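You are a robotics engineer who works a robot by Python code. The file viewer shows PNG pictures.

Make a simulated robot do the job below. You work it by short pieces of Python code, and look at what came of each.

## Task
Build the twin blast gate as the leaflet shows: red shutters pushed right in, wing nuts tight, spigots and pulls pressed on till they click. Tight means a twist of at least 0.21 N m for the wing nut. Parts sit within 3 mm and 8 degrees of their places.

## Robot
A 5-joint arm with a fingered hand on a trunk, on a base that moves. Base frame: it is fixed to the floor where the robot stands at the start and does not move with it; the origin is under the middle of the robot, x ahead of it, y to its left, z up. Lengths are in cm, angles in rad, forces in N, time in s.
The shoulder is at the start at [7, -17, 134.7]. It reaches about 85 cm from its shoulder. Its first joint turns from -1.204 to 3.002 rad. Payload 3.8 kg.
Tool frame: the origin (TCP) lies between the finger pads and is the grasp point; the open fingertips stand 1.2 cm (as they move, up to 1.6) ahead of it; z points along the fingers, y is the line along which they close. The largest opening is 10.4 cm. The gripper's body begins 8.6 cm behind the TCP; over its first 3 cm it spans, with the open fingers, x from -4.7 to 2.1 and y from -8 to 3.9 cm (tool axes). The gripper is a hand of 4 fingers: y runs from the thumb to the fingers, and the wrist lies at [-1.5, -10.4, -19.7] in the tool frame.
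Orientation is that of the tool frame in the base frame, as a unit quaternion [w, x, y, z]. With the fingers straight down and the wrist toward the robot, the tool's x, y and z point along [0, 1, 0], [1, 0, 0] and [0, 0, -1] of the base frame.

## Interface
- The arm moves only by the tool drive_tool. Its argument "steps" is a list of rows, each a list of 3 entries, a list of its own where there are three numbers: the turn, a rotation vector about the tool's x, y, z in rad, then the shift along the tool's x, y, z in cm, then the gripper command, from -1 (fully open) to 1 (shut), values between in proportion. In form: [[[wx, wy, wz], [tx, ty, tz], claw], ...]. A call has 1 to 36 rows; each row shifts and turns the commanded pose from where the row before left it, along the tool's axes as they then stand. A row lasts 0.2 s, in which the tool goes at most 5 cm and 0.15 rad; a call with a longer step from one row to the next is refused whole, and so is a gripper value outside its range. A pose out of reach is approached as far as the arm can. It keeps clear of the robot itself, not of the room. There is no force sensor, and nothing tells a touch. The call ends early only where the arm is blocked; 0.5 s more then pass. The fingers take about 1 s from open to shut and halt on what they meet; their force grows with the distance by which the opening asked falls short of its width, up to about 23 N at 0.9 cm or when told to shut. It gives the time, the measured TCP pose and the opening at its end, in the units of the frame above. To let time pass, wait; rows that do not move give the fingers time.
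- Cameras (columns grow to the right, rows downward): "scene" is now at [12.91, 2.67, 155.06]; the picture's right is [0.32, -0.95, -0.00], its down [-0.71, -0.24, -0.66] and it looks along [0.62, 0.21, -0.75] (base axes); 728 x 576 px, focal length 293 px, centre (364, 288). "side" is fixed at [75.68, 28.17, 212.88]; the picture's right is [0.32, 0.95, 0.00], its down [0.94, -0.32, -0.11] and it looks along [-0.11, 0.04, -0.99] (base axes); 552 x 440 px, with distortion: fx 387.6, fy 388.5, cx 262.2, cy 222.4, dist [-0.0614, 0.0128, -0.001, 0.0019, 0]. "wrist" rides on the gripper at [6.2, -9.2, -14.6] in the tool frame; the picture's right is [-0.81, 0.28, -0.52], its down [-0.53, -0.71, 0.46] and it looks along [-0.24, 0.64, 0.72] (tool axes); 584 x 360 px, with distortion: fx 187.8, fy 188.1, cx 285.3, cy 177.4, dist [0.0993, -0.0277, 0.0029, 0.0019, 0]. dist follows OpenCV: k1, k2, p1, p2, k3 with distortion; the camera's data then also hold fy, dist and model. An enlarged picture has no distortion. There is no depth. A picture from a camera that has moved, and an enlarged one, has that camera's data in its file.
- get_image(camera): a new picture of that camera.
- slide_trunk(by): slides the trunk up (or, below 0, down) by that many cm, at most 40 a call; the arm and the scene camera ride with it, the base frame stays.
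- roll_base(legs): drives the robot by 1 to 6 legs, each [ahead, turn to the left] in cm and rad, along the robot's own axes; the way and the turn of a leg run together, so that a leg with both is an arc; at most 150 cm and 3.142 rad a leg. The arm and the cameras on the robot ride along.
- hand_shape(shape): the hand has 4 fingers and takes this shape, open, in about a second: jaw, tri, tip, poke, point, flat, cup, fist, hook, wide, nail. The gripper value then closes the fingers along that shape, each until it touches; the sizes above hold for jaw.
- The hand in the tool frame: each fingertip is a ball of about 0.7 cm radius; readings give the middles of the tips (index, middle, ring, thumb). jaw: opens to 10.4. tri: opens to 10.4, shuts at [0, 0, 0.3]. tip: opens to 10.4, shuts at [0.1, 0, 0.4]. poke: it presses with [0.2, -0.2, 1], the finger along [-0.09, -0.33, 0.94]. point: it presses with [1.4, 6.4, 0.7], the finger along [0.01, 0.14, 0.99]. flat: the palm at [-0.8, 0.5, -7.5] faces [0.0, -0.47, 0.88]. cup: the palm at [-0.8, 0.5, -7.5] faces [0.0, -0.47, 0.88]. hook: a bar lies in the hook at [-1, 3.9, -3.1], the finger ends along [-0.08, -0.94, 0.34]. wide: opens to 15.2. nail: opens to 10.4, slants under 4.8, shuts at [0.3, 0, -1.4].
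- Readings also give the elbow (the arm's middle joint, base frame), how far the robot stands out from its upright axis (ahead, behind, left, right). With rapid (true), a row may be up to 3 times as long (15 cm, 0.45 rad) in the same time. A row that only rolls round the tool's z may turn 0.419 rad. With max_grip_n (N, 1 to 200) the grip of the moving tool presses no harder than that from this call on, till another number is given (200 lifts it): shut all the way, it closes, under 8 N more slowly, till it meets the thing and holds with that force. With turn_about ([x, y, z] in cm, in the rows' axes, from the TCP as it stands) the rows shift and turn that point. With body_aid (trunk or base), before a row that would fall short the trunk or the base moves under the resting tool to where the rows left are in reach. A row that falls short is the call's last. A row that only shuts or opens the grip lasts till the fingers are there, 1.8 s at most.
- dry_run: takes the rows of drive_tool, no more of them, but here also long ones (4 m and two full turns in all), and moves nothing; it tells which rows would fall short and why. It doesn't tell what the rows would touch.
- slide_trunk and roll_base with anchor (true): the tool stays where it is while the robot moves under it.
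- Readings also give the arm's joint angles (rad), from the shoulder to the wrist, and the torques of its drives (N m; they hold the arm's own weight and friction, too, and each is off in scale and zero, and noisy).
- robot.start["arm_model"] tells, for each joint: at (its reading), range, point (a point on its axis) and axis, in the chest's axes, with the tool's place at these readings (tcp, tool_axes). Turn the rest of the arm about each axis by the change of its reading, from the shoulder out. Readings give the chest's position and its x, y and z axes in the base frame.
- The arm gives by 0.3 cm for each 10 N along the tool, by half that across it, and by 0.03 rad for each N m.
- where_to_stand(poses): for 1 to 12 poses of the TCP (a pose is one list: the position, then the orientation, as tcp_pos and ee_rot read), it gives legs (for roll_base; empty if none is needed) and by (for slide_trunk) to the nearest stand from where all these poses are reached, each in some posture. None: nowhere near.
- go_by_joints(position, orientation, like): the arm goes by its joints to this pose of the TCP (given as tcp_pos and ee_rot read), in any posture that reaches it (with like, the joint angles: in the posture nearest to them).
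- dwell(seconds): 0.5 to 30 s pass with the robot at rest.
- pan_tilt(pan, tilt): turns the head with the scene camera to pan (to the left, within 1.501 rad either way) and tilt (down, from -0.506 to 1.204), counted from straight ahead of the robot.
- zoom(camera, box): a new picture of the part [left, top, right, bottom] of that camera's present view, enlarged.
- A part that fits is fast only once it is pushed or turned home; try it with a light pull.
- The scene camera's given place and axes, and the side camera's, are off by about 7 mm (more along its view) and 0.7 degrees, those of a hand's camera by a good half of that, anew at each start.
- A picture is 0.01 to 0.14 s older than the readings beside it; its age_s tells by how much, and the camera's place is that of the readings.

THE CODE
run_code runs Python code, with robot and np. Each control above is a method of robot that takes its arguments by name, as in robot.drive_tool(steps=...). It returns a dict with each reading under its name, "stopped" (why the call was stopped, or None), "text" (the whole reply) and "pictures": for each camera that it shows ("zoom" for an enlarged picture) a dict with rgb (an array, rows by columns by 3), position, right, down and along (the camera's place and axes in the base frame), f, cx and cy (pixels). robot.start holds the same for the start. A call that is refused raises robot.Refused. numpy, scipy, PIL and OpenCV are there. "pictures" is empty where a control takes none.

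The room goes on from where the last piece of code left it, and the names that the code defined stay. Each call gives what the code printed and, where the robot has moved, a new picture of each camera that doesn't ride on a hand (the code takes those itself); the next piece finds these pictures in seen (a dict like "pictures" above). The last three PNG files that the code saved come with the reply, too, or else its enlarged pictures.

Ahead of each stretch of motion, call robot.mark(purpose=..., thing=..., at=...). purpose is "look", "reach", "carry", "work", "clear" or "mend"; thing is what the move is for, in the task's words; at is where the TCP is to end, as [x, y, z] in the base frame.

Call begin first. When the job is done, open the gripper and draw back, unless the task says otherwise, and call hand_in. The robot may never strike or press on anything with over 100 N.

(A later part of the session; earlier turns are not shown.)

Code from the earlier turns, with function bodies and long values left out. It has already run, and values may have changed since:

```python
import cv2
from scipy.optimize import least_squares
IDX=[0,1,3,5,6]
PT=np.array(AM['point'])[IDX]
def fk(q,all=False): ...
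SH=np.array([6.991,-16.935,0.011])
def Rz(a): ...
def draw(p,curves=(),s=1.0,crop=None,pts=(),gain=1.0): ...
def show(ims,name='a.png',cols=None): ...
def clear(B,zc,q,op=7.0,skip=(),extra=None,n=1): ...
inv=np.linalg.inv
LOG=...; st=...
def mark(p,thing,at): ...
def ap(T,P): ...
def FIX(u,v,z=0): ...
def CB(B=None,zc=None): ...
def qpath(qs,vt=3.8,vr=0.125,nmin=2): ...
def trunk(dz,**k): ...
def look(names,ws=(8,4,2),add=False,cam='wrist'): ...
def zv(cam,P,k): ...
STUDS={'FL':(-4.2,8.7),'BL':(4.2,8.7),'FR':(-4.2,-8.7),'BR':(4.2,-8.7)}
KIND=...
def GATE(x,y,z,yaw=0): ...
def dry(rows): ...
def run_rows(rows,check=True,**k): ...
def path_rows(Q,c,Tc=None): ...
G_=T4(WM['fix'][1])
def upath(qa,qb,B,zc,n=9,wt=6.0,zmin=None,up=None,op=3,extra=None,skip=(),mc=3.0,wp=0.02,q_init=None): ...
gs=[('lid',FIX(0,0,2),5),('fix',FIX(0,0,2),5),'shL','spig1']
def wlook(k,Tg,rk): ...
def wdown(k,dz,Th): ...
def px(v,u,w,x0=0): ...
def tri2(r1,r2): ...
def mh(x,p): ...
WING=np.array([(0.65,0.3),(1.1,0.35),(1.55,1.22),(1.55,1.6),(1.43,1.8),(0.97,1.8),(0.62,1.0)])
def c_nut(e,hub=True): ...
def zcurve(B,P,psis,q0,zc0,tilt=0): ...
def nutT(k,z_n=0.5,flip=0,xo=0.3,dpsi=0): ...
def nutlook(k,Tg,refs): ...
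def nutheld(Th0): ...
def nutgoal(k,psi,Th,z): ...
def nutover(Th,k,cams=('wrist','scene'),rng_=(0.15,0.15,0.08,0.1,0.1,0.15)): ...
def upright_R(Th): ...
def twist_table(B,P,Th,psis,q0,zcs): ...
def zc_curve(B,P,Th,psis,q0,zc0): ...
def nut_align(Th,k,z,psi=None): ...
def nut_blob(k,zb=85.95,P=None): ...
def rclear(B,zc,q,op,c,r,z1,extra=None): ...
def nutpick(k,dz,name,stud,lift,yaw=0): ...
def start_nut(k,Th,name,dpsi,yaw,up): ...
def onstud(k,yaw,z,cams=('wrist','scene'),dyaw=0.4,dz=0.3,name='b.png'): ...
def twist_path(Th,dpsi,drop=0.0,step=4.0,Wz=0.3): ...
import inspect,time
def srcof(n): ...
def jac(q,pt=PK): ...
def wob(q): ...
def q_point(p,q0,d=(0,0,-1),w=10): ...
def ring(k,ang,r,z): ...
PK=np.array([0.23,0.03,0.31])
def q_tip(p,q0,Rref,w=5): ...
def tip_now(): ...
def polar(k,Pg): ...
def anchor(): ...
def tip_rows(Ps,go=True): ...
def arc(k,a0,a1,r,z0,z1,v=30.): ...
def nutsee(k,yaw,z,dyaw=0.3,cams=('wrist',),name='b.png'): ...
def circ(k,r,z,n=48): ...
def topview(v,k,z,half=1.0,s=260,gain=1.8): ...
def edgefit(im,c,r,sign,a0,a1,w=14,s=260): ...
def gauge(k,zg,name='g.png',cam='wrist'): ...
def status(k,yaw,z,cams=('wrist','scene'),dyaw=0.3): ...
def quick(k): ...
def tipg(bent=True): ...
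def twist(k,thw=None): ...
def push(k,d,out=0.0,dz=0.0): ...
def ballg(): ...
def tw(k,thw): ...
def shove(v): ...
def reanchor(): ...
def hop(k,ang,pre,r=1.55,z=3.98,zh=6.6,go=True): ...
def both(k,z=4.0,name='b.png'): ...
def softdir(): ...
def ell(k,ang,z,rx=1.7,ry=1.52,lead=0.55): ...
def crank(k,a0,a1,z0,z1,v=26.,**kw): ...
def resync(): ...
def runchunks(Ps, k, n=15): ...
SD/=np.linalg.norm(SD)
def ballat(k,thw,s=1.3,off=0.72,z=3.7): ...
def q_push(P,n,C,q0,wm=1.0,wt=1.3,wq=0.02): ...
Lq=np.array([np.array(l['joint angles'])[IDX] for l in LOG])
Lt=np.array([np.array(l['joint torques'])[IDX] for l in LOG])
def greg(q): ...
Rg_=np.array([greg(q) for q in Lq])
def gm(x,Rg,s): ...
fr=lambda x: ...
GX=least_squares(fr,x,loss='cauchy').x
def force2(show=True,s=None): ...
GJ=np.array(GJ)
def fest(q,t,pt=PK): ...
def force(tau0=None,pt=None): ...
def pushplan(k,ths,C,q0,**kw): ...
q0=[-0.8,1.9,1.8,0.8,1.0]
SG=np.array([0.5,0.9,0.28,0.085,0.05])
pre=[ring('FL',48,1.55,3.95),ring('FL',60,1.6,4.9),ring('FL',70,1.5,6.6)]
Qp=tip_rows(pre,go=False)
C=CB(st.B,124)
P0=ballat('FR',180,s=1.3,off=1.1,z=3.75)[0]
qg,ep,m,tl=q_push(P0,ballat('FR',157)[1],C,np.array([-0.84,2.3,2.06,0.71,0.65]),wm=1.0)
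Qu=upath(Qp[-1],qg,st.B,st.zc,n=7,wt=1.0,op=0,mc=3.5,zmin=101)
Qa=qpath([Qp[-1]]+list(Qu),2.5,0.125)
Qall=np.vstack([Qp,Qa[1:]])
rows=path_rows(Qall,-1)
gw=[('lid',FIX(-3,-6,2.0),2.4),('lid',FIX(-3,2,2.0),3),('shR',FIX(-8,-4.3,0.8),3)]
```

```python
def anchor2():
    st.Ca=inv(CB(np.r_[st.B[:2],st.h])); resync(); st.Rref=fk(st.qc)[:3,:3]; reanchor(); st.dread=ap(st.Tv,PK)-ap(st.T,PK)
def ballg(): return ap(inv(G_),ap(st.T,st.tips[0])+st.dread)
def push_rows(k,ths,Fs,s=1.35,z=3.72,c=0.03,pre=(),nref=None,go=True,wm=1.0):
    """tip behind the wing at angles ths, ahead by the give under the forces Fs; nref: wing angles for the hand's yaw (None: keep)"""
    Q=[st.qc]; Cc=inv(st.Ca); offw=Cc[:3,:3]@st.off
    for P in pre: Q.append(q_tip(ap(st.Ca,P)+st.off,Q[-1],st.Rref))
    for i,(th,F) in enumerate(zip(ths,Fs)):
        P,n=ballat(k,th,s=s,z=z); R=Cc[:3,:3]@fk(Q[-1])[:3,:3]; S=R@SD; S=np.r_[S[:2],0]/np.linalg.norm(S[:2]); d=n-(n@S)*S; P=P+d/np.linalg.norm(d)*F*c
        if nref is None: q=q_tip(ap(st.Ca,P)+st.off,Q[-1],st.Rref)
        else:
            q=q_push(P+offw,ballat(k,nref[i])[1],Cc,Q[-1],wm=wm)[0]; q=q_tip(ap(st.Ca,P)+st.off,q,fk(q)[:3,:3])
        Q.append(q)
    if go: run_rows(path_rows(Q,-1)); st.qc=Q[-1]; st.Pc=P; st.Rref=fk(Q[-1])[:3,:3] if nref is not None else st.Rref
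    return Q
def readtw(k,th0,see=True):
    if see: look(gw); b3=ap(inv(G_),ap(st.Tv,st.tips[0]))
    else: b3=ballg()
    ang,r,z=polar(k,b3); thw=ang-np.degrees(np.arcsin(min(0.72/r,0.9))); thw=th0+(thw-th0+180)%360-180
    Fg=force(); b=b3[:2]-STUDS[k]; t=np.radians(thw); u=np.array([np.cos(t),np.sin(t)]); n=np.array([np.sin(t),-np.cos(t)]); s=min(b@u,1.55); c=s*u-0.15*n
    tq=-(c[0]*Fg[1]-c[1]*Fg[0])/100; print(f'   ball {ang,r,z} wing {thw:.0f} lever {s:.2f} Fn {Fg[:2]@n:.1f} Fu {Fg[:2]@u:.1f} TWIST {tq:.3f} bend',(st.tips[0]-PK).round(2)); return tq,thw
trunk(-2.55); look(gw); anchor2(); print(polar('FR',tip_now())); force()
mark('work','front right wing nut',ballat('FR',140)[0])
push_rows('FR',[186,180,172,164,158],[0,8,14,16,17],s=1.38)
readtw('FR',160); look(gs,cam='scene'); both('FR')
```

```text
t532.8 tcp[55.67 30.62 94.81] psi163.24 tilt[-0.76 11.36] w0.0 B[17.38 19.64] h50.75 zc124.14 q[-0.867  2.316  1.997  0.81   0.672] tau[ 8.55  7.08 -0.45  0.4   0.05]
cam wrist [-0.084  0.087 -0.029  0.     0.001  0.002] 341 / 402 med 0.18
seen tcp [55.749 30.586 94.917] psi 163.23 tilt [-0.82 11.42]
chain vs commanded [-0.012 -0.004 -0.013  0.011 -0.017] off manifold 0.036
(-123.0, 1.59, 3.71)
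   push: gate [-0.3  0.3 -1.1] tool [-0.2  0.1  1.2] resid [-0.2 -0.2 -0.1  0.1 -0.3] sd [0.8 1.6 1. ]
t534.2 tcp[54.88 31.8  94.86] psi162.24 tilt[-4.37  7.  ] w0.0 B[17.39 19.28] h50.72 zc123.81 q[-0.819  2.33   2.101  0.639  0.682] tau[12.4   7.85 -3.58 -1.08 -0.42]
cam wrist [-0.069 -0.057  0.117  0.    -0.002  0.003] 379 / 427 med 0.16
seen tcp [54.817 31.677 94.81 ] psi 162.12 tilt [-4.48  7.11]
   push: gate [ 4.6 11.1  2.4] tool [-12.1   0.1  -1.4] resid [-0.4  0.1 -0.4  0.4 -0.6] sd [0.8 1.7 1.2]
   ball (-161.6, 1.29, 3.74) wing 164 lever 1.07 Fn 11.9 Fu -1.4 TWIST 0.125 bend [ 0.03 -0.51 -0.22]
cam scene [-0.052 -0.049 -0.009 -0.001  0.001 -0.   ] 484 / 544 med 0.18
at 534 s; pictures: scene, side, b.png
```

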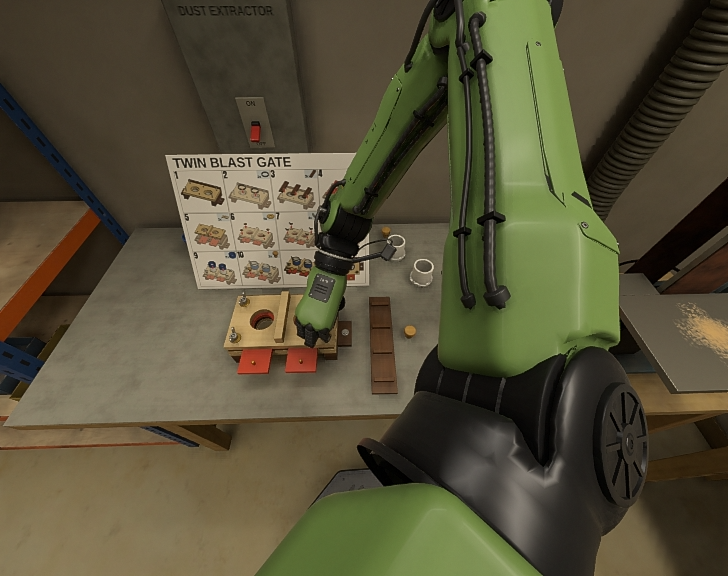

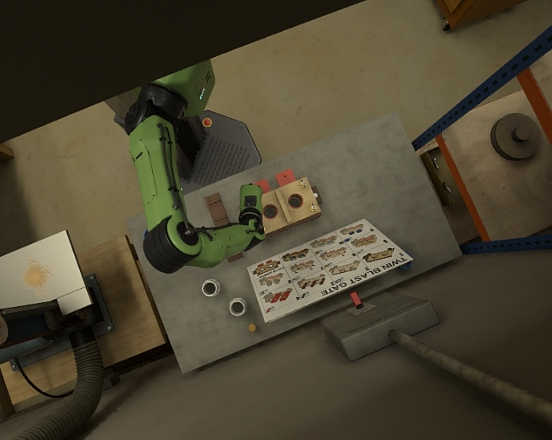

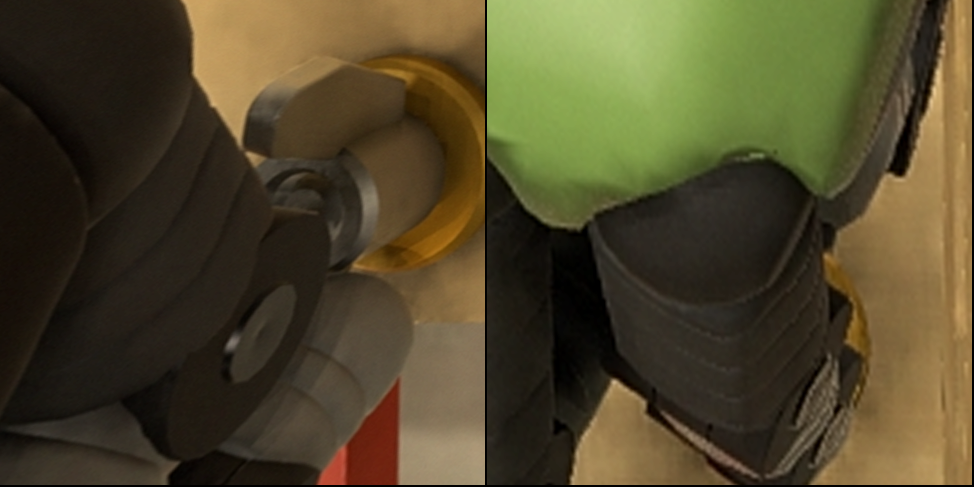

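```python
Lq=np.array([np.array(l['joint angles'])[IDX] for l in LOG]); Lt=np.array([np.array(l['joint torques'])[IDX] for l in LOG]); Ltime=np.array([l['time_s'] for l in LOG]); Rg_=np.array([greg(q) for q in Lq])
free=np.array([np.linalg.norm(fest(q,t)[0])<5 for q,t in zip(Lq,Lt)]); print(free.sum(),len(free))
# shared masses, one scale per drive
def gm2(x,Rg): return (Rg@x[:20])*np.r_[1,x[20:24]]+x[24:29]
fr=lambda x:np.r_[((gm2(x,Rg_[free])-Lt[free])/SG).ravel(),1e-3*x[:20]]
s_=least_squares(fr,np.r_[GX[:20],np.ones(4),np.zeros(5)]); cov=np.linalg.pinv(s_.jac.T@s_.jac); print('scales',s_.x[20:24].round(2),'sd',np.sqrt(np.diag(cov))[20:24].round(2),'zero',s_.x[24:].round(2),'scatter',(gm2(s_.x,Rg_[free])-Lt[free]).std(0).round(3))
for l,q,t,f_ in zip(LOG,Lq,Lt,free):
    if not f_:
        t0=(np.c_[greg(q),np.ones(5)]*GJ).sum(1); print(l['time_s'],q.round(1),(t-t0).round(2),fest(q,t)[0].round(0),fest(q,t)[1].round(1), np.array(l['joint torques'])[[2,4]])
print(robot.start['arm_model']['axis'])
```

```text
.] [ 0.1 -0.8  0.1 -0.  -0.1] [-0.46 -0.01]
27.2 [-0.9  2.   2.   0.2  1. ] [-0.49 -0.38 -0.65  0.08 -0.03] [-4. -6.  4.] [-0.1 -0.2 -0.2  0.5 -1.2] [-0.61 -0.02]
33.4 [-0.9  2.   2.   0.2  1. ] [-0.28 -0.92 -0.41  0.09 -0.04] [-3. -4.  3.] [-0.  -0.9 -0.2  0.5 -1.3] [-0.44 -0.01]
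40.4 [-1.   2.2  1.9 -0.5  2.3] [-0.62  1.   -0.38  0.03  0.06] [ 5.  1. -6.] [-0.   0.7 -0.1  0.1 -0.3] [-0.4   0.02]
49.0 [-1.   2.2  1.9 -0.5  2.3] [-8.33 -3.8   2.7   1.28 -0.07] [  0.   1. -20.] [-0.9 -1.8  1.7 -1.5  1.7] [-0.43 -0.04]
50.7 [-1.   2.2  1.9 -0.5  2.3] [-4.   -2.14  0.99  0.84 -0.06] [  1.   1. -11.] [ 0.4 -1.2 -0.8  0.6 -0. ] [-0.57 -0.02]
51.2 [-1.   2.2  1.9 -0.5  2.3] [-3.59 -0.79  1.5   0.73 -0.06] [-1.  1. -7.] [-0.3  0.3  0.4 -0.4  0.2] [ 0.04 -0.01]
52.0 [-1.   2.2  1.9 -0.5  2.3] [-2.15 -0.02  1.23  0.56  0.04] [ 1.  2. -6.] [-0.4  0.3  0.6 -0.5  0.3] [-0.44  0.  ]
53.8 [-1.   2.2  1.9 -0.5  2.3] [-2.87 -1.93  1.47  0.71 -0.14] [-5. -0. -2.] [ 0.2 -0.6 -0.3  0.3  0. ] [-0.35  0.02]
69.2 [-0.9  2.   2.  -0.6  2.2] [0.6  0.39 0.54 0.   0.  ] [-3.  0.  4.] [-0.1  0.3  0.1 -0.1  0. ] [-0.41 -0.03]
114.2 [-1.   1.8  1.5 -0.2  1.7] [ 0.41 -0.99  0.16 -0.12 -0.05] [-7.  2.  9.] [ 0.2 -0.6  1.1 -0.7  0.1] [-0.61  0.03]
115.2 [-1.   1.8  1.5 -0.2  1.7] [ 0.53 -1.06  0.13 -0.13 -0.02] [-5.  1.  7.] [ 0.3 -1.   1.  -0.8  0.4] [-0.26 -0.05]
117.1 [-1.   1.8  1.5 -0.2  1.7] [-0.82  0.38  0.12  0.22  0.11] [ 10.  -2. -13.] [-0.1  0.  -1.   0.6  0.2] [-0.52 -0.09]
118.0 [-1.   1.8  1.5 -0.2  1.7] [ 0.07  0.58 -0.49  0.    0.05] [ 6. -2. -6.] [-0.1  0.  -1.2  0.8  0.1] [-0.73 -0.01]
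121.3 [-1.   1.8  1.8 -0.2  1.3] [-0.02  0.67 -0.46  0.07  0.02] [ 11.   0. -14.] [-0.1  0.4 -0.2  0.2 -0.2] [-0.52 -0.01]
125.5 [-0.9  1.7  2.3 -0.3  0.6] [ 0.07  0.52  0.25 -0.03  0.09] [-3. -2.  4.] [ 0.5  0.5 -0.3 -0.1  1.4] [-0.1  0. ]
132.1 [-0.9  1.6  2.2 -0.3  0.6] [-0.21  0.18  0.29 -0.12  0.01] [-4. -3.  6.] [ 0.   0.1  0.  -0.   0.1] [-0.5  0. ]
155.4 [-0.9  1.8  2.3 -0.3  1.3] [-0.49  0.61 -0.3   0.13  0.02] [ 5.  5. -8.] [-0.1  0.9 -0.2  0.2 -0.2] [-0.34  0.05]
160.8 [-0.9  1.9  2.3 -0.3  1.4] [ 0.08  0.26 -0.32  0.06 -0.01] [ 3.  3. -4.] [ 0.1  0.3 -0.3  0.4 -0.6] [-0.99  0.  ]
162.2 [-0.9  1.9  2.3 -0.3  1.4] [-0.49 -0.74 -0.34  0.07 -0.03] [ 3.  3. -5.] [ 0.2 -0.6 -0.3  0.4 -0.8] [-0.61 -0.03]
166.7 [-0.9  1.9  2.3 -0.3  1.4] [ 0.37  0.58  0.12 -0.06 -0.02] [-3. -3.  5.] [-0.1  0.5  0.1 -0.1  0. ] [-0.65 -0.04]
189.7 [-0.9  1.8  2.2 -0.4  1.5] [-0.16 -0.31 -0.71  0.03  0.05] [ 6.  3. -8.] [-0.1 -0.2  0.  -0.1  0.4] [-0.35  0.01]
213.1 [-0.9  1.8  2.2 -0.3  1.3] [ 0.69  0.74 -0.33  0.11  0.01] [ 6.  4. -5.] [-0.   0.8 -0.2  0.3 -0.6] [-0.41 -0.09]
217.6 [-0.9  1.8  2.3 -0.3  1.4] [-0.36 -0.51 -0.34  0.12 -0.01] [ 4.  4. -7.] [ 0.2 -0.4 -0.2  0.4 -0.7] [-0.71  0.  ]
218.7 [-0.9  1.8  2.3 -0.3  1.4] [-0.58 -0.51 -0.22  0.13 -0.07] [ 2.  2. -5.] [ 0.3 -0.3 -0.4  0.8 -1.5] [-0.42 -0.03]
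223.3 [-0.9  1.8  2.3 -0.3  1.4] [ 0.25  0.49  0.41 -0.08  0.06] [-3. -2.  5.] [-0.3  0.4  0.4 -0.7  1.4] [-0.52  0.04]
224.2 [-0.9  1.8  2.3 -0.3  1.4] [ 0.29  0.94  0.22 -0.01 -0.02] [-2. -2.  4.] [-0.1  0.9 -0.   0.1 -0.2] [-0.31  0.01]
246.9 [-0.9  1.9  2.2 -0.4  1.5] [ 0.91  0.84 -0.34  0.09  0.01] [ 4.  3. -2.] [ 0.2  0.7 -0.4  0.6 -1. ] [-0.42 -0.03]
251.0 [-0.9  1.9  2.2 -0.3  1.4] [ 0.54 -0.06  0.58  0.01 -0.01] [-5. -4.  8.] [-0.  -0.2  0.2 -0.2  0.2] [-0.18  0.02]
255.5 [-0.8  1.9  2.3 -0.5  1.5] [ 1.13  0.51  0.56 -0.05  0.02] [-2. -2.  7.] [-0.1  0.2  0.1 -0.2  0.4] [ 0.02 -0.02]
256.1 [-0.8  1.9  2.3 -0.5  1.5] [0.81 0.21 0.46 0.01 0.01] [-2. -1.  5.] [-0.   0.   0.  -0.   0.1] [-0.34  0.02]
257.0 [-0.8  1.9  2.3 -0.5  1.5] [-0.63 -0.29 -0.35  0.12  0.  ] [ 3.  2. -5.] [ 0.1 -0.1 -0.1  0.2 -0.4] [-0.46  0.01]
261.9 [-0.8  1.9  2.3 -0.5  1.5] [ 0.52  0.48  0.65 -0.09  0.04] [-4. -2.  6.] [-0.4  0.3  0.3 -0.6  1.1] [-0.53  0.03]
264.6 [-1.   1.5  2.1 -0.3  1. ] [-0.34  0.34  0.46 -0.06 -0.03] [-5. -3.  8.] [-0.   0.1  0.1  0.1 -0.4] [-0.08  0.  ]
267.2 [-1.1  1.   2.  -0.1  0.6] [ 0.25  0.51 -0.66  0.07  0.03] [ 2.  2. -6.] [-0.2  1.1 -1.6  1.2  0.1] [-0.34  0.02]
274.6 [-1.1  1.   2.  -0.1  0.6] [-0.02  0.65  0.14  0.08 -0.06] [-1. -3.  6.] [-0.2 -0.1 -0.5  0.5 -0.6] [-0.22 -0.05]
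279.0 [-1.   1.4  2.3 -0.5  1.1] [ 0.43 -0.56 -0.52  0.06 -0.08] [ 3.  1. -4.] [ 0.1 -0.6  0.   0.5 -1.7] [0.04 0.03]
280.1 [-1.   1.4  2.3 -0.5  1.1] [-0.27 -0.34 -0.7   0.06 -0.06] [ 3.  2. -7.] [-0.  -0.1 -0.   0.4 -1.4] [-0.65  0.02]
282.1 [-1.   1.4  2.3 -0.5  1.1] [ 0.12 -0.7  -0.49  0.15 -0.07] [ 3.  2. -6.] [ 0.  -0.5  0.   0.6 -1.8] [-0.19 -0.01]
293.2 [-1.   1.5  2.  -0.3  1.3] [-0.14  0.63  0.32 -0.04  0.03] [-4. -2.  7.] [-0.2  0.5  0.1 -0.2  0.7] [-0.15 -0.02]
294.3 [-1.   1.5  2.  -0.3  1.3] [-0.1  -0.02 -0.25  0.02 -0.02] [ 3.  1. -5.] [ 0.   0.2 -0.1  0.3 -0.5] [-0.39 -0.07]
298.3 [-1.   1.5  2.  -0.3  1.3] [ 0.84  0.59  0.35 -0.1   0.01] [-4. -3. 11.] [-0.  -0.1  0.2 -0.2  0.3] [-0.42 -0.07]
300.3 [-1.1  1.2  1.7  0.1  0.9] [-0.2   0.8  -0.26 -0.02  0.06] [-2. -2.  5.] [ 0.1  0.4  0.  -0.4  1.2] [-0.67 -0.05]
321.8 [-1.1  1.4  1.6  0.3  0.9] [-0.21  0.56 -0.33  0.06  0.07] [-2. -1.  5.] [ 0.1  0.3  0.  -0.3  1. ] [-0.51  0.  ]
356.8 [-1.   2.   1.8  0.1  1.6] [-0.24  0.13  0.42 -0.08  0.03] [ 4.  3. -6.] [ 0.1 -0.1  0.2 -0.1 -0.2] [-0.41 -0.02]
357.5 [-1.   2.   1.8  0.1  1.6] [-0.49 -0.8   0.62 -0.03 -0.02] [ 2.  2. -5.] [ 0.5 -0.8  0.8 -0.2 -0.8] [-0.27 -0.01]
382.7 [-0.8  2.1  2.2 -0.2  1.6] [-1.77 -1.7   0.71  0.34 -0.06] [-6. -4.  1.] [ 0.1 -1.5 -0.1  0.   0. ] [-0.58  0.04]
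394.1 [-1.   1.3  1.8 -0.   1. ] [-0.6   0.67 -0.12 -0.05  0.07] [-4. -2.  7.] [-0.   0.4  0.2 -0.5  1.3] [-0.6   0.03]
394.8 [-1.   1.3  1.8 -0.   1. ] [ 0.26  1.17 -0.05 -0.05  0.06] [-2. -2.  8.] [-0.   0.5  0.3 -0.6  1.2] [-0.58  0.  ]
395.8 [-1.   1.3  1.8 -0.   1. ] [-0.03 -0.52 -0.68  0.05 -0.05] [-2. -2.  5.] [ 0.2 -1.  -1.6  1.3 -0.8] [-0.26 -0.02]
398.1 [-1.   1.3  1.8 -0.   1. ] [-0.3  -0.23  0.34 -0.04 -0.02] [ 2.  2. -6.] [-0.2  0.4  0.9 -0.4 -0.5] [-0.79 -0.01]
402.0 [-0.8  2.   2.1 -0.   1.4] [ 0.4  -0.64 -0.14  0.12 -0.02] [-6. -5.  7.] [ 0.1 -0.7 -0.   0.  -0.1] [-0.19  0.  ]
403.7 [-0.8  2.   2.1 -0.   1.4] [ 0.07 -0.13  0.43 -0.11 -0.04] [ 5.  4. -6.] [ 0.4 -0.2  1.1 -0.3 -1.3] [-0.49 -0.02]
405.2 [-0.8  2.   2.1 -0.   1.4] [ 0.37  0.4  -0.54  0.01 -0.01] [-5. -6.  7.] [-0.2  0.4 -0.6  0.2  0.5] [-0.44 -0.04]
405.8 [-0.8  2.   2.1 -0.   1.4] [-0.23 -0.78  0.03  0.06 -0.1 ] [-7. -6.  6.] [ 0.4 -0.6  0.8 -0.2 -1.1] [-0.23 -0.04]
431.1 [-0.9  2.1  2.2  0.1  1.5] [-2.14  0.17  1.04 -0.25  0.02] [  5.  12. -14.] [ 0.   0.7  0.2 -0.1 -0.1] [-0.41 -0.02]
460.4 [-0.7  0.4  2.2 -0.6  0.5] [ 1.01 -4.15  1.48  1.03  0.26] [ 3.  9. -2.] [-0.3 -2.4 -0.   0.5 -1.4] [-0.31 -0.04]
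461.0 [-0.7  0.4  2.2 -0.6  0.5] [ 1.15 -4.56  1.57  1.14  0.42] [ 4. 13. -4.] [ 0.2 -1.8  0.2 -0.  -0.7] [-0.18  0.  ]
461.8 [-0.7  0.4  2.2 -0.6  0.5] [ 0.34 -6.09  2.2   1.21  0.59] [ 2. 19. -3.] [ 0.7 -2.1  0.5 -0.4 -0.5] [-0.62  0.01]
462.4 [-0.6  0.4  2.2 -0.6  0.5] [-0.77 -6.05  1.91  1.12  0.52] [ 0. 18. -3.] [-0.5 -2.  -0.1  0.6 -1.3] [-0.6  0. ]
463.0 [-0.6  0.4  2.2 -0.6  0.5] [-0.51 -6.53  1.73  0.98  0.48] [ 1. 17. -3.] [ 0.  -2.8  0.2  0.2 -1.4] [-0.31  0.03]
469.8 [-0.5  0.5  2.  -0.6  0.6] [  0.85 -12.08   5.27   2.44   0.91] [ 3. 28. -5.] [ 2.  -4.5  1.3 -1.4 -1. ] [-0.43 -0.06]
471.0 [-0.6  0.6  2.1 -0.5  0.8] [-0.4  -0.26 -0.62  0.03  0.02] [ 2.  2. -4.] [-0.4  0.6 -0.3  0.4 -0.3] [-0.35 -0.03]
505.4 [-0.1  0.1  1.7 -0.7  0.2] [-0.63  3.55 -0.41 -0.09 -0.17] [ 0. -6. -0.] [-0.9  1.  -0.2  0.4  0.7] [-0.49  0.03]
523.2 [-0.2 -0.1  1.9 -0.7 -0. ] [-1.15  4.14 -0.32  0.01 -0.21] [ 0. -7. -1.] [-1.4  1.5 -0.4  0.7  1.1] [-0.43 -0.04]
534.2 [-0.8  2.3  2.1  0.6  0.7] [ 3.7   0.53 -3.28 -1.5  -0.5 ] [11.  5.  2.] [-0.6  0.2 -0.6  0.6 -1. ] [-0.19 -0.03]
[[0.0, -1.0, 0.0002], [-0.6015, 0.0002, 0.7989], [0.0, 0.0, 0.0], [0.4853, 0.7944, 0.3652], [0.0, 0.0, 0.0], [0.4853, 0.7944, 0.3652], [0.6018, -0.0004, -0.7987]]
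at 534 s; pictures: none, as the robot has not moved
```

```python
free=~np.isin(Ltime,[49.0,50.7,51.2,52.0,53.8,382.7,431.1])&~((Ltime>458)&(Ltime<464))&~np.isin(Ltime,[469.8,487.2,500.1,505.4,523.2,534.2])
s_=least_squares(fr,np.r_[GX[:20],np.ones(4),np.zeros(5)]); cov=np.linalg.pinv(s_.jac.T@s_.jac); print('scales',s_.x[20:24].round(2),'sd',np.sqrt(np.diag(cov))[20:24].round(2),'zero',s_.x[24:].round(2),'scatter',(gm2(s_.x,Rg_[free])-Lt[free]).std(0).round(3))
print(s_.x[:20].reshape(5,4).round(2))
# check of my lever arms: the same fit with the true link frames
T,Ts=fk(st.q,True); print([ (Ti[:3,3]).round(1) for Ti in Ts]); print(PT, SH)
for tt in (461.8,469.8,523.2,534.2,49.0):
    i=np.argmin(abs(Ltime-tt)); print(tt,(Lt[i]-gm2(s_.x,Rg_[i])).round(2)); print((jac(Lq[i],PK)[:3].T/100).T.round(3))
```

```text
scales [1.75 1.19 0.99 2.51] sd [0.05 0.05 0.07 3.33] zero [-0.67 -1.06  0.1   0.09  0.03] scatter [0.454 0.628 0.308 0.098 0.04 ]
[[ 0.62 -1.68 -0.35  1.35]
 [ 3.09 -2.92  1.67 -2.64]
 [ 3.79 -1.36  0.4   3.06]
 [ 2.4  -2.35 -1.87  2.2 ]
 [ 0.72 -0.72 -0.1   0.96]]
[array([ 0. , -0. , -0.7]), array([2. , 0.7, 1.1]), array([ 12.8,   0.5, -10.2]), array([ 24.5, -36.5,  28.8]), array([ 24.6, -72.2,  -4.3])]
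[[  6.99 -10.01   0.01]
 [  6.99 -16.93   0.01]
 [ 30.32 -37.55  13.87]
 [ 30.65 -25.81 -12.1 ]
 [ 33.96 -25.81 -16.49]] [  6.991 -16.935   0.011]
461.8 [ 0.45 -6.21  2.28  1.23  0.6 ]
[[ 0.485  0.031  0.183  0.147  0.013]
 [ 0.    -0.222  0.169  0.08   0.035]
 [ 0.258  0.04   0.418  0.15   0.017]]
469.8 [  0.93 -12.3    5.39   2.47   0.92]
[[ 0.479  0.048  0.153  0.131  0.013]
 [ 0.    -0.272  0.228  0.103  0.035]
 [ 0.334  0.093  0.405  0.15   0.016]]
523.2 [-1.15  4.44 -0.26  0.03 -0.2 ]
[[ 0.488 -0.012  0.152  0.154  0.01 ]
 [ 0.    -0.394 -0.047 -0.019  0.035]
 [ 0.412 -0.056  0.448  0.165  0.018]]
534.2 [ 3.82  0.63 -3.29 -1.49 -0.49]
[[ 0.294  0.031 -0.398 -0.188 -0.04 ]
 [ 0.    -0.01   0.263  0.075 -0.002]
 [ 0.261  0.029  0.06   0.096  0.009]]
49.0 [-8.37 -3.89  2.67  1.27 -0.07]
[[ 0.373  0.189 -0.283 -0.114  0.02 ]
 [ 0.     0.137  0.413  0.186  0.034]
 [ 0.404  0.122 -0.091 -0.062  0.01 ]]
at 534 s; pictures: none, as the robot has not moved
```

```python
RS=np.array([1,1.75,1.19,0.99,1.15]); SG=np.array([0.45,0.63,0.3,0.095,0.045])
GJ=[]
for j in range(5):
    A=np.c_[Rg_[free][:,j,:],np.ones(free.sum())]; GJ.append(np.linalg.lstsq(np.vstack([A,1e-3*np.eye(21)]),np.r_[Lt[free][:,j],np.zeros(21)],rcond=None)[0])
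GJ=np.array(GJ)
def fest(q,t,pt=PK,sz=6.0):
    t0=(np.c_[greg(q),np.ones(5)]*GJ).sum(1); A=jac(q,pt)[:3].T/100*RS[:,None]; Aw=np.vstack([A/SG[:,None],np.diag([1/40,1/40,1/sz])]); F=np.linalg.lstsq(Aw,np.r_[(t-t0)/SG,0,0,0],rcond=None)[0]
    return F,((t-t0-A@F)/SG),np.sqrt(np.diag(np.linalg.inv(Aw.T@Aw)))
for tt in (460.4,461.0,461.8,469.8,487.2,505.4,523.2,534.2):
    i=np.argmin(abs(Ltime-tt)); F,r_,sd=fest(Lq[i],Lt[i]); print(tt,(G_[:3,:3].T@Rz(st.h)@F).round(1),r_.round(1))
push_rows('FR',[170,172,172,163,155,148,143],[2,0,0,10,14,16,17],s=1.42,c=0.035)
readtw('FR',145); look(gs,cam='scene'); both('FR')
```

```text
460.4 [-3.5  8.8 -2.3] [-0.5 -1.6 -0.1  0.9 -1.9]
461.0 [-5.  11.2 -3.3] [-0.3 -0.4 -0.2  0.5 -0.6]
461.8 [-9.5 12.5 -2.8] [-0.2 -0.1 -0.2  0.2 -0.1]
469.8 [-14.2  19.9  -4.2] [ 0.  -0.8  0.   0.3 -1.1]
487.2 [-1.3  2.7  1.8] [ 0.  -0.9  0.3  0.4 -1.6]
505.4 [ 2.7 -3.3 -0.1] [-1.   0.3 -0.2  0.7  0.3]
523.2 [ 3.6 -4.1 -0.6] [-1.5  0.6 -0.4  1.   0.9]
534.2 [ 3.3 12.3  1.8] [ 0.3  0.1  0.2 -0.2  0.3]
t536.2 tcp[54.94 32.66 94.98] psi161.21 tilt[-7.17  5.14] w0.0 B[17.29 19.57] h50.75 zc123.95 q[-0.803  2.314  2.133  0.564  0.665] tau[ 8.11  6.76 -1.39 -0.03  0.  ]
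cam wrist [-0.077 -0.086 -0.016  0.001 -0.001  0.002] 403 / 448 med 0.17
seen tcp [54.997 32.636 94.906] psi 161.21 tilt [-7.2   5.33]
   push: gate [ 1.8 -0.4 -1.6] tool [-0.2 -1.9  1.4] resid [-0.3 -1.  -0.3  0.4 -0.5] sd [0.8 1.7 1.2]
   ball (152.3, 2.08, 3.63) wing 132 lever 1.55 Fn 1.1 Fu -1.4 TWIST 0.014 bend [0.   0.43 0.08]
cam scene [-0.058 -0.044 -0.009 -0.001  0.    -0.   ] 506 / 577 med 0.19
at 536 s; pictures: scene, side, b.png
```

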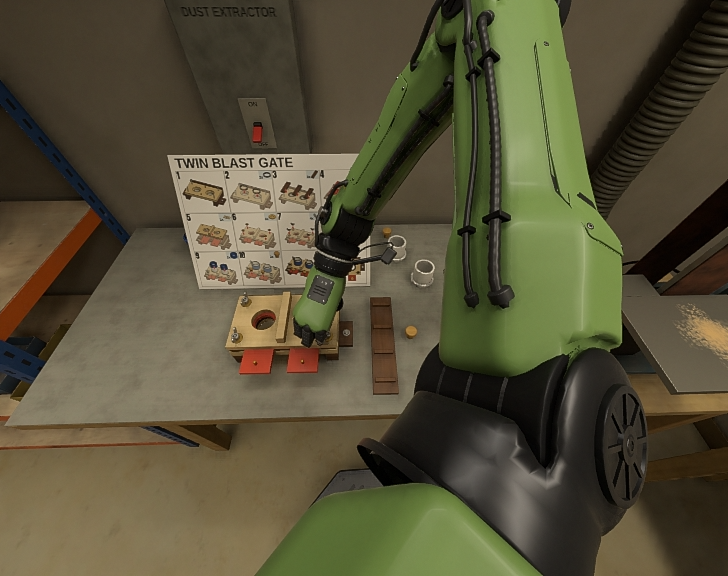

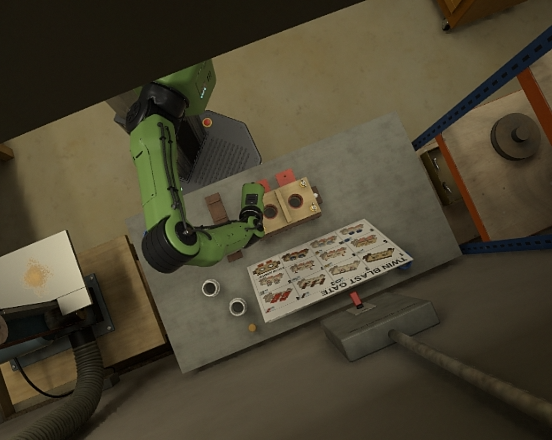

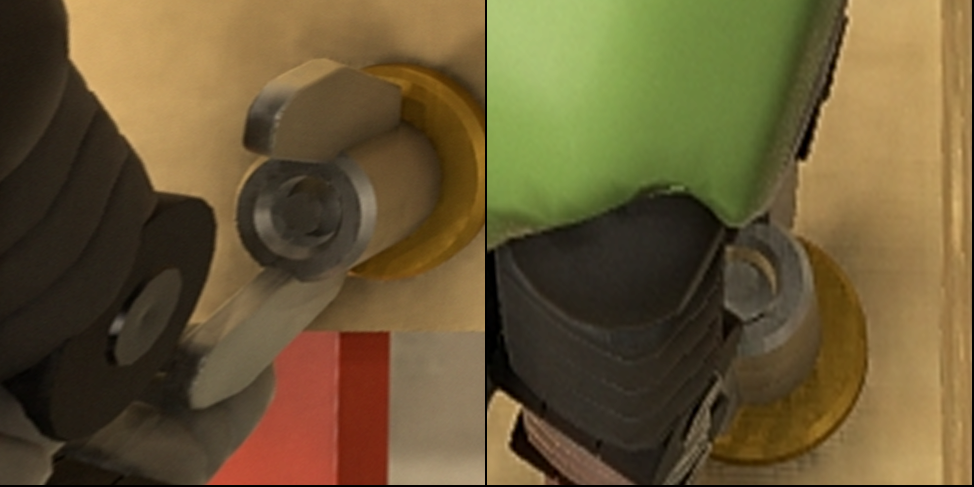

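```python
mark('mend','front right wing nut',ballat('FR',163,s=1.05)[0])
tip_rows([ring('FR',155,2.0,4.6),ring('FR',182,1.7,5.15),ring('FR',212,1.45,4.9),ring('FR',218,1.38,4.1),ring('FR',216,1.33,3.78)])
look(gw); print(polar('FR',tip_now()),st.tips[0]-PK); reanchor()
mark('work','front right wing nut',ballat('FR',140,s=1.05)[0])
ths=np.array([165,163,157,150,143,138]); Q=push_rows('FR',ths,[0,8,13,14,15,16],s=1.05,c=0.035,nref=ths-12,z=3.75,go=False); print(np.array(Q).round(2))
push_rows('FR',ths,[0,8,13,14,15,16],s=1.05,c=0.035,nref=ths-12,z=3.75)
readtw('FR',140); look(gs,cam='scene'); both('FR')
```

```text
t537.6 tcp[55.64 31.06 94.9 ] psi163.01 tilt[-1.91 10.09] w0.0 B[17.28 19.47] h50.74 zc124.09 q[-0.85   2.32   2.021  0.766  0.675] tau[ 8.98  8.06 -0.66  0.13  0.02]
cam wrist [-0.024 -0.14   0.005  0.003  0.     0.002] 382 / 438 med 0.17
seen tcp [55.664 31.041 94.95 ] psi 162.94 tilt [-1.94 10.1 ]
(-136.5, 1.26, 3.74) [-0.01 -0.12 -0.01]
[[-0.85  2.32  2.03  0.76  0.67]
 [-0.83  2.24  2.06  0.69  0.74]
 [-0.82  2.21  2.07  0.66  0.76]
 [-0.8   2.14  2.08  0.63  0.83]
 [-0.79  2.08  2.08  0.61  0.89]
 [-0.78  2.02  2.08  0.59  0.95]
 [-0.77  1.98  2.08  0.58  0.99]]
t539.2 tcp[54.97 32.14 94.75] psi132.74 tilt[ 3.32 17.99] w0.0 B[17.22 19.38] h50.74 zc123.92 q[-0.773  1.986  2.093  0.588  0.995] tau[11.22 10.45 -4.33 -1.42 -0.29]
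cam wrist [ 0.047 -0.057  0.042  0.003  0.     0.001] 269 / 321 med 0.2
seen tcp [55.003 31.982 94.879] psi 132.73 tilt [ 3.24 18.16]
   push: gate [9.7 6.5 3.7] tool [-11.4   0.2  -4.6] resid [ 0.6 -0.4  0.2 -1.1  2.1] sd [1.  1.5 1.1]
   ball (-171.8, 1.39, 3.74) wing 157 lever 1.19 Fn 9.8 Fu -6.4 TWIST 0.107 bend [ 0.09 -0.45 -0.18]
cam scene [-0.009 -0.041 -0.044 -0.001  0.    -0.   ] 489 / 552 med 0.17
at 539 s; pictures: scene, side, b.png
```

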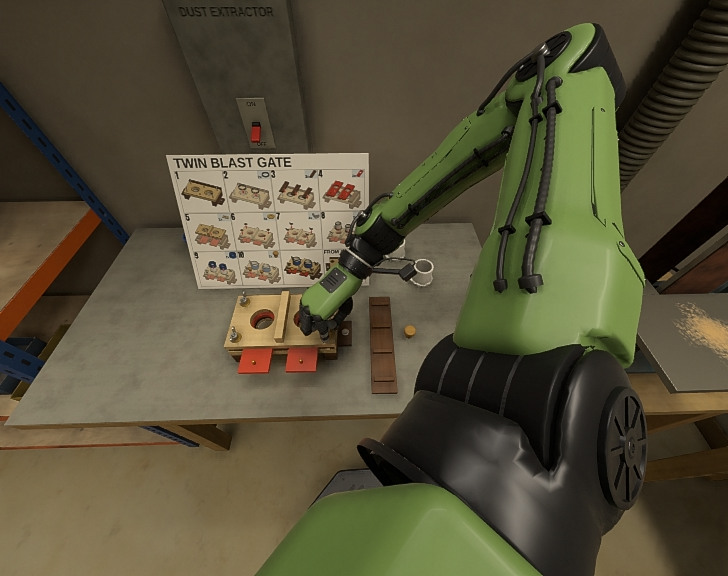

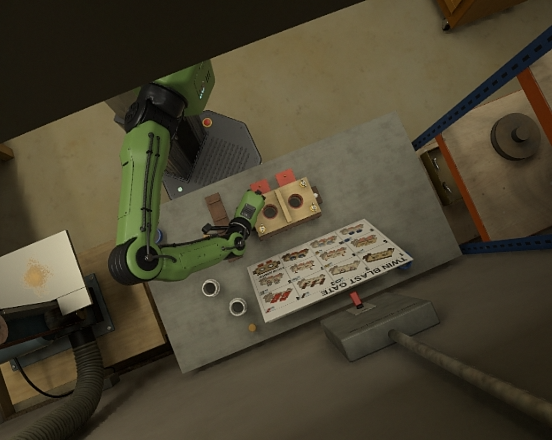

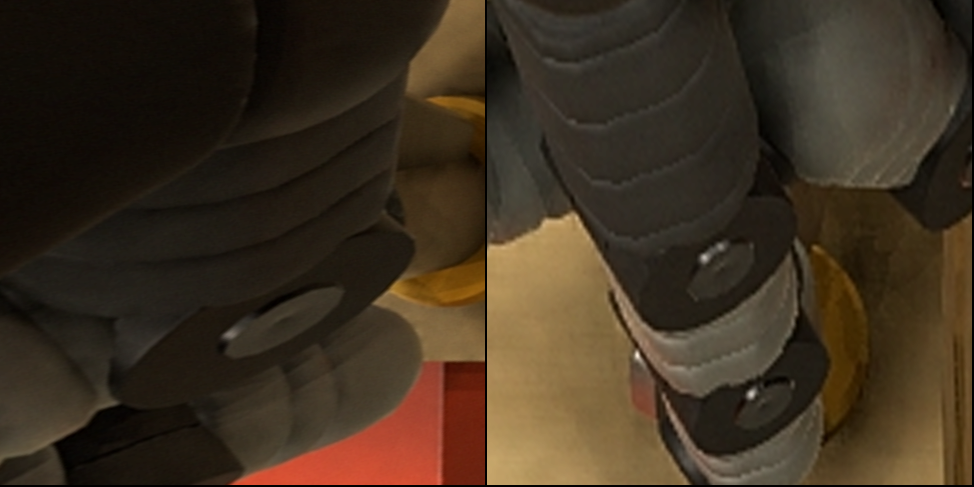

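```python
def press_on(k,d,thw,n=2,lag=12,dz=0.0,unbend=0.0):
    Cc=inv(st.Ca); offw=Cc[:3,:3]@st.off; Q=[st.qc]; P=st.Pc.copy(); nn=ballat(k,thw)[1]
    R=Cc[:3,:3]@fk(st.qc)[:3,:3]; S=R@SD; th0=thw-np.degrees(np.arcsin(np.clip(abs(nn@S),0,1)))*np.sign((nn@S)*(G_[:3,:3]@np.r_[np.cos(np.radians(thw)),np.sin(np.radians(thw)),0]@S))*-1
    for i in range(n):
        nr=th0+(thw-lag-th0)*(i+1)/n; q=q_push(P+offw,ballat(k,nr)[1],Cc,Q[-1],wm=1.5)[0]
        S=Cc[:3,:3]@fk(q)[:3,:3]@SD; S=np.r_[S[:2],0]/np.linalg.norm(S[:2]); dd=nn-(nn@S)*S; P=P+dd/np.linalg.norm(dd)*d/n+np.array([0,0,dz/n])+S*unbend/n
        Q.append(q_tip(ap(st.Ca,P)+st.off,q,fk(q)[:3,:3]))
    print('   hand line',round(th0),'->',round(thw-lag)); run_rows(path_rows(Q,-1)); st.qc=Q[-1]; st.Pc=P; st.Rref=fk(Q[-1])[:3,:3]
tq,thw=0.11,157
for i in range(2):
    press_on('FR',0.4,thw,lag=25); tq,thw=readtw('FR',thw)
    if tq>0.26 or tq<0.06: break
look(gs,cam='scene'); both('FR')
```

```text
hand line 191 -> 132
Traceback (most recent call last):
  File "code278", line 11, in <module>
    press_on('FR',0.4,thw,lag=25); tq,thw=readtw('FR',thw)
    ~~~~~~~~^^^^^^^^^^^^^^^^^^^^^
  File "code278", line 8, in press_on
    print('   hand line',round(th0),'->',round(thw-lag)); run_rows(path_rows(Q,-1)); st.qc=Q[-1]; st.Pc=P; st.Rref=fk(Q[-1])[:3,:3]
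                                                          ~~~~~~~~^^^^^^^^^^^^^^^^^
Exception: would fall short: row 1, 2 (row 1: the arm can't take that pose from this posture; short by 0.4 cm and 0.541 rad; another posture of the arm reaches the last pose; with body_aid the robot looks for a place from which the rows are in reach)
at 539 s; pictures: scene, side
```

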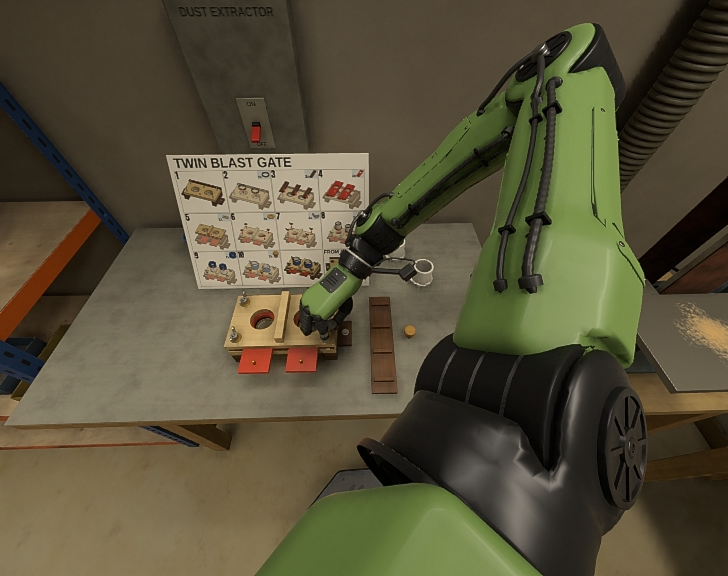

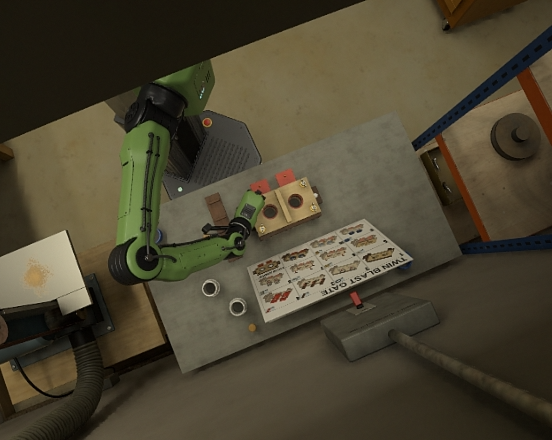

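```python
def handline(thw,q=None):
    S=G_[:3,:3].T@inv(st.Ca)[:3,:3]@fk(st.qc if q is None else q)[:3,:3]@SD; a_=np.degrees(np.arctan2(S[1],S[0])); return thw+(a_-thw+90)%180-90
def press_on(k,d,thw,n=2,lag=15,dz=0.0,unbend=0.0,go=True):
    Cc=inv(st.Ca); offw=Cc[:3,:3]@st.off; Q=[st.qc]; P=st.Pc.copy(); nn=ballat(k,thw)[1]; th0=handline(thw); th1=max(min(th0,thw-lag),th0-5*n)
    for i in range(n):
        q=Q[-1] if th1>th0-1 else q_push(P+offw,ballat(k,th0+(th1-th0)*(i+1)/n)[1],Cc,Q[-1],wm=4,wq=0.1)[0]
        S=Cc[:3,:3]@fk(q)[:3,:3]@SD; S=np.r_[S[:2],0]/np.linalg.norm(S[:2]); dd=nn-(nn@S)*S; P=P+dd/np.linalg.norm(dd)*d/n+np.array([0,0,dz/n])+S*unbend/n
        Q.append(q_tip(ap(st.Ca,P)+st.off,q,fk(q)[:3,:3]))
    print('   hand line',round(th0),'->',round(handline(thw,Q[-1])))
    if go: run_rows(path_rows(Q,-1)); st.qc=Q[-1]; st.Pc=P; st.Rref=fk(Q[-1])[:3,:3]
for i in range(2):
    press_on('FR',0.4,thw); tq,thw=readtw('FR',thw)
    if tq>0.26 or tq<0.06: break
look(gs,cam='scene'); both('FR')
```

```text
hand line 123 -> 122
t540.1 tcp[55.13 32.14 94.88] psi132.03 tilt[ 3.   17.57] w0.0 B[17.28 19.16] h50.73 zc123.91 q[-0.768  1.984  2.096  0.572  1.002] tau[12.25 10.8  -5.29 -2.01 -0.46]
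cam wrist [-0.104  0.046  0.01   0.002  0.001  0.003] 278 / 335 med 0.24
seen tcp [55.158 32.121 94.919] psi 131.92 tilt [ 3.02 17.82]
   push: gate [11.1 11.1  3.1] tool [-15.5   2.7  -3.3] resid [ 0.4 -0.   0.1 -0.8  1.6] sd [1.  1.6 1.1]
   ball (177.6, 1.28, 3.78) wing 143 lever 1.06 Fn 15.6 Fu -2.3 TWIST 0.162 bend [ 0.06 -0.32 -0.14]
   hand line 122 -> 121
t541.0 tcp[55.51 32.25 94.82] psi131.86 tilt[ 2.29 17.03] w0.0 B[17.19 19.28] h50.73 zc123.83 q[-0.764  1.991  2.1    0.553  1.004] tau[13.53 12.14 -6.71 -2.59 -0.51]
cam wrist [-0.046  0.008 -0.115  0.001  0.001  0.003] 277 / 342 med 0.19
seen tcp [55.399 32.238 94.887] psi 131.77 tilt [ 2.42 17.21]
   push: gate [13.9 12.3  4.4] tool [-18.3   2.3  -4.7] resid [ 0.5  1.7  0.5 -1.7  3. ] sd [1.  1.6 1.1]
   ball (166.9, 1.1, 3.7) wing 126 lever 0.83 Fn 18.5 Fu 1.8 TWIST 0.157 bend [ 0.03 -0.24 -0.07]
cam scene [-0.031 -0.066 -0.028 -0.001  0.    -0.   ] 499 / 564 med 0.18
at 541 s; pictures: scene, side, b.png
```

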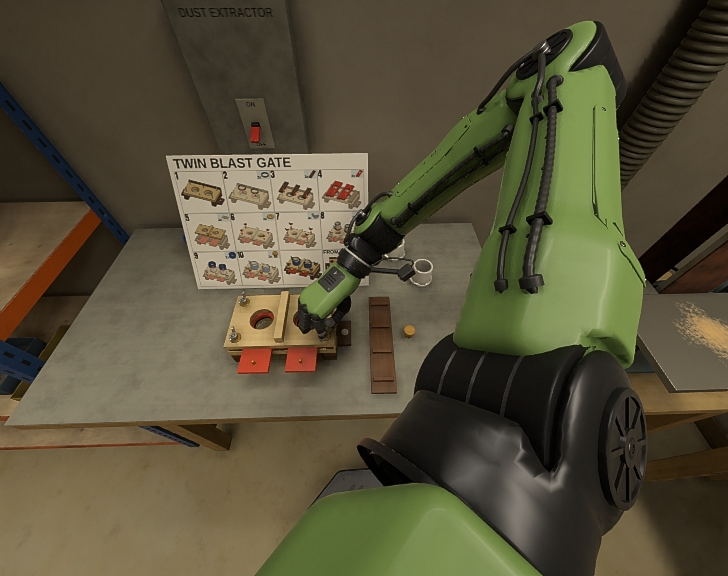

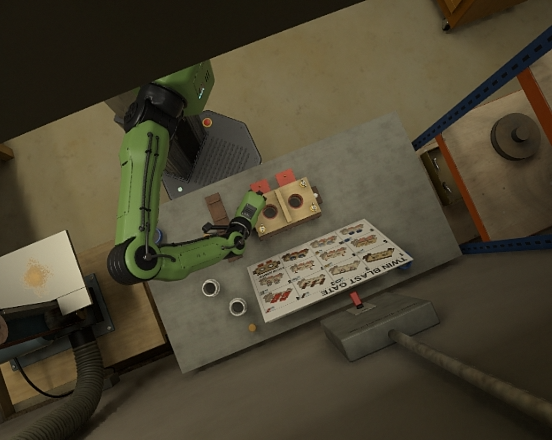

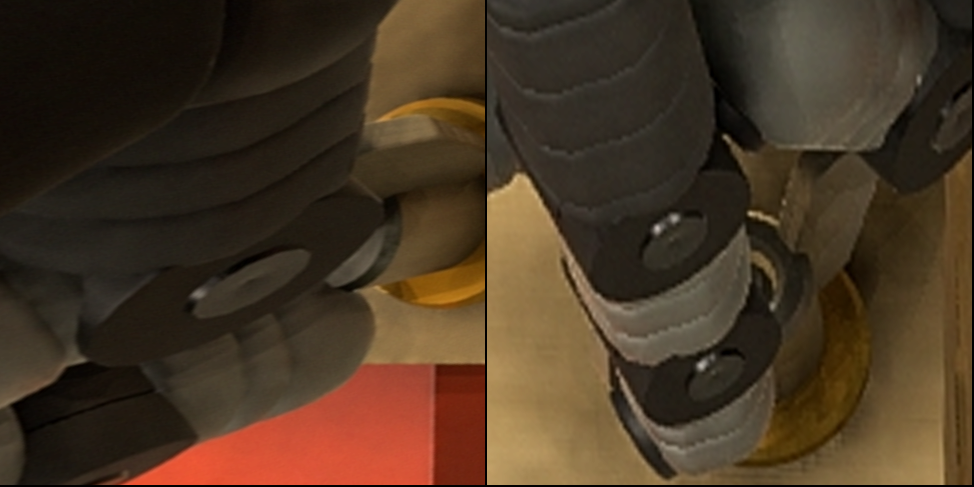

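```python
def wing_outline(k,yaw,z=2.35):
    prof=np.array([[0.68,0.35],[1.2,0.6],[1.55,1.2],[1.55,1.6],[1.4,1.8],[1.05,1.8],[0.68,1.0]]); return prof
def yawstrip(k,yaws,cam='scene',z=2.35,name='a.png',half=85,s=2.6,gain=1.7):
    v=zv(cam,FIX(*STUDS[k],3.3),6); ims=[]
    for y in yaws:
        T=GATE(*STUDS[k],z,np.radians(y)); cv_=KIND['nut'](T,np.array(v['position'])); im=draw(v,cv_,gain=gain,crop=(FIX(*STUDS[k],3.3),half),s=s).copy(); cv2.putText(im,str(y),(5,20),0,0.7,(255,255,0),2); ims.append(im)
    show(ims,name)
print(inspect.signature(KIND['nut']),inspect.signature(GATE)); print(srcof('c_nut'))
```

```text
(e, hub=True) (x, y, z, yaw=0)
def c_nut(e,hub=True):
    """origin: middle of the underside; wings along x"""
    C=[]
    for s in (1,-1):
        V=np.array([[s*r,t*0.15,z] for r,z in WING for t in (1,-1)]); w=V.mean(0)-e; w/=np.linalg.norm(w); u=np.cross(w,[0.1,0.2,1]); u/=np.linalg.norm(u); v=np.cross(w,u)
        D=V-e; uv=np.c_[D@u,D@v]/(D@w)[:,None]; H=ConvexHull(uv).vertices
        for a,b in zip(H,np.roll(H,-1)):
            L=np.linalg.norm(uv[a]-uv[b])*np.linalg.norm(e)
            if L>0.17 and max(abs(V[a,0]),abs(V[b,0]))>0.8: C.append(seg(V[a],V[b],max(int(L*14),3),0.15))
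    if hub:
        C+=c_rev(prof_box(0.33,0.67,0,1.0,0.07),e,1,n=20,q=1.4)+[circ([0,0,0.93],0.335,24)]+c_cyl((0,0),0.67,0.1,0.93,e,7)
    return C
at 541 s; pictures: none, as the robot has not moved
```

```python
def yawstrip(k,yaws,z=2.35,name='a.png',gain=1.9):
    rows=[]
    for cam,half,s in (('scene',75,2.1),('wrist',150,1.05)):
        v=zv(cam,FIX(*STUDS[k],3.3),6)
        for y in yaws:
            T=GATE(*STUDS[k],z,np.radians(y)); cv_=[c_@T[:3,:3].T+T[:3,3] for c_ in KIND['nut'](ap(inv(T),np.array(v['position'])),False)]
            im=draw(v,cv_,gain=gain,crop=(FIX(*STUDS[k],3.3),half),s=s).copy(); cv2.putText(im,str(y),(5,20),0,0.7,(255,255,0),2); rows.append(im)
    show(rows,name,cols=len(yaws))
print(GATE(0,0,0,0.1)[:2,:2].round(3),WING)
yawstrip('FR',[150,142,134,126])
```

```text
[[ 0.986 -0.164]
 [ 0.164  0.986]] [[0.65 0.3 ]
 [1.1  0.35]
 [1.55 1.22]
 [1.55 1.6 ]
 [1.43 1.8 ]
 [0.97 1.8 ]
 [0.62 1.  ]]
at 541 s; pictures: a.png
```

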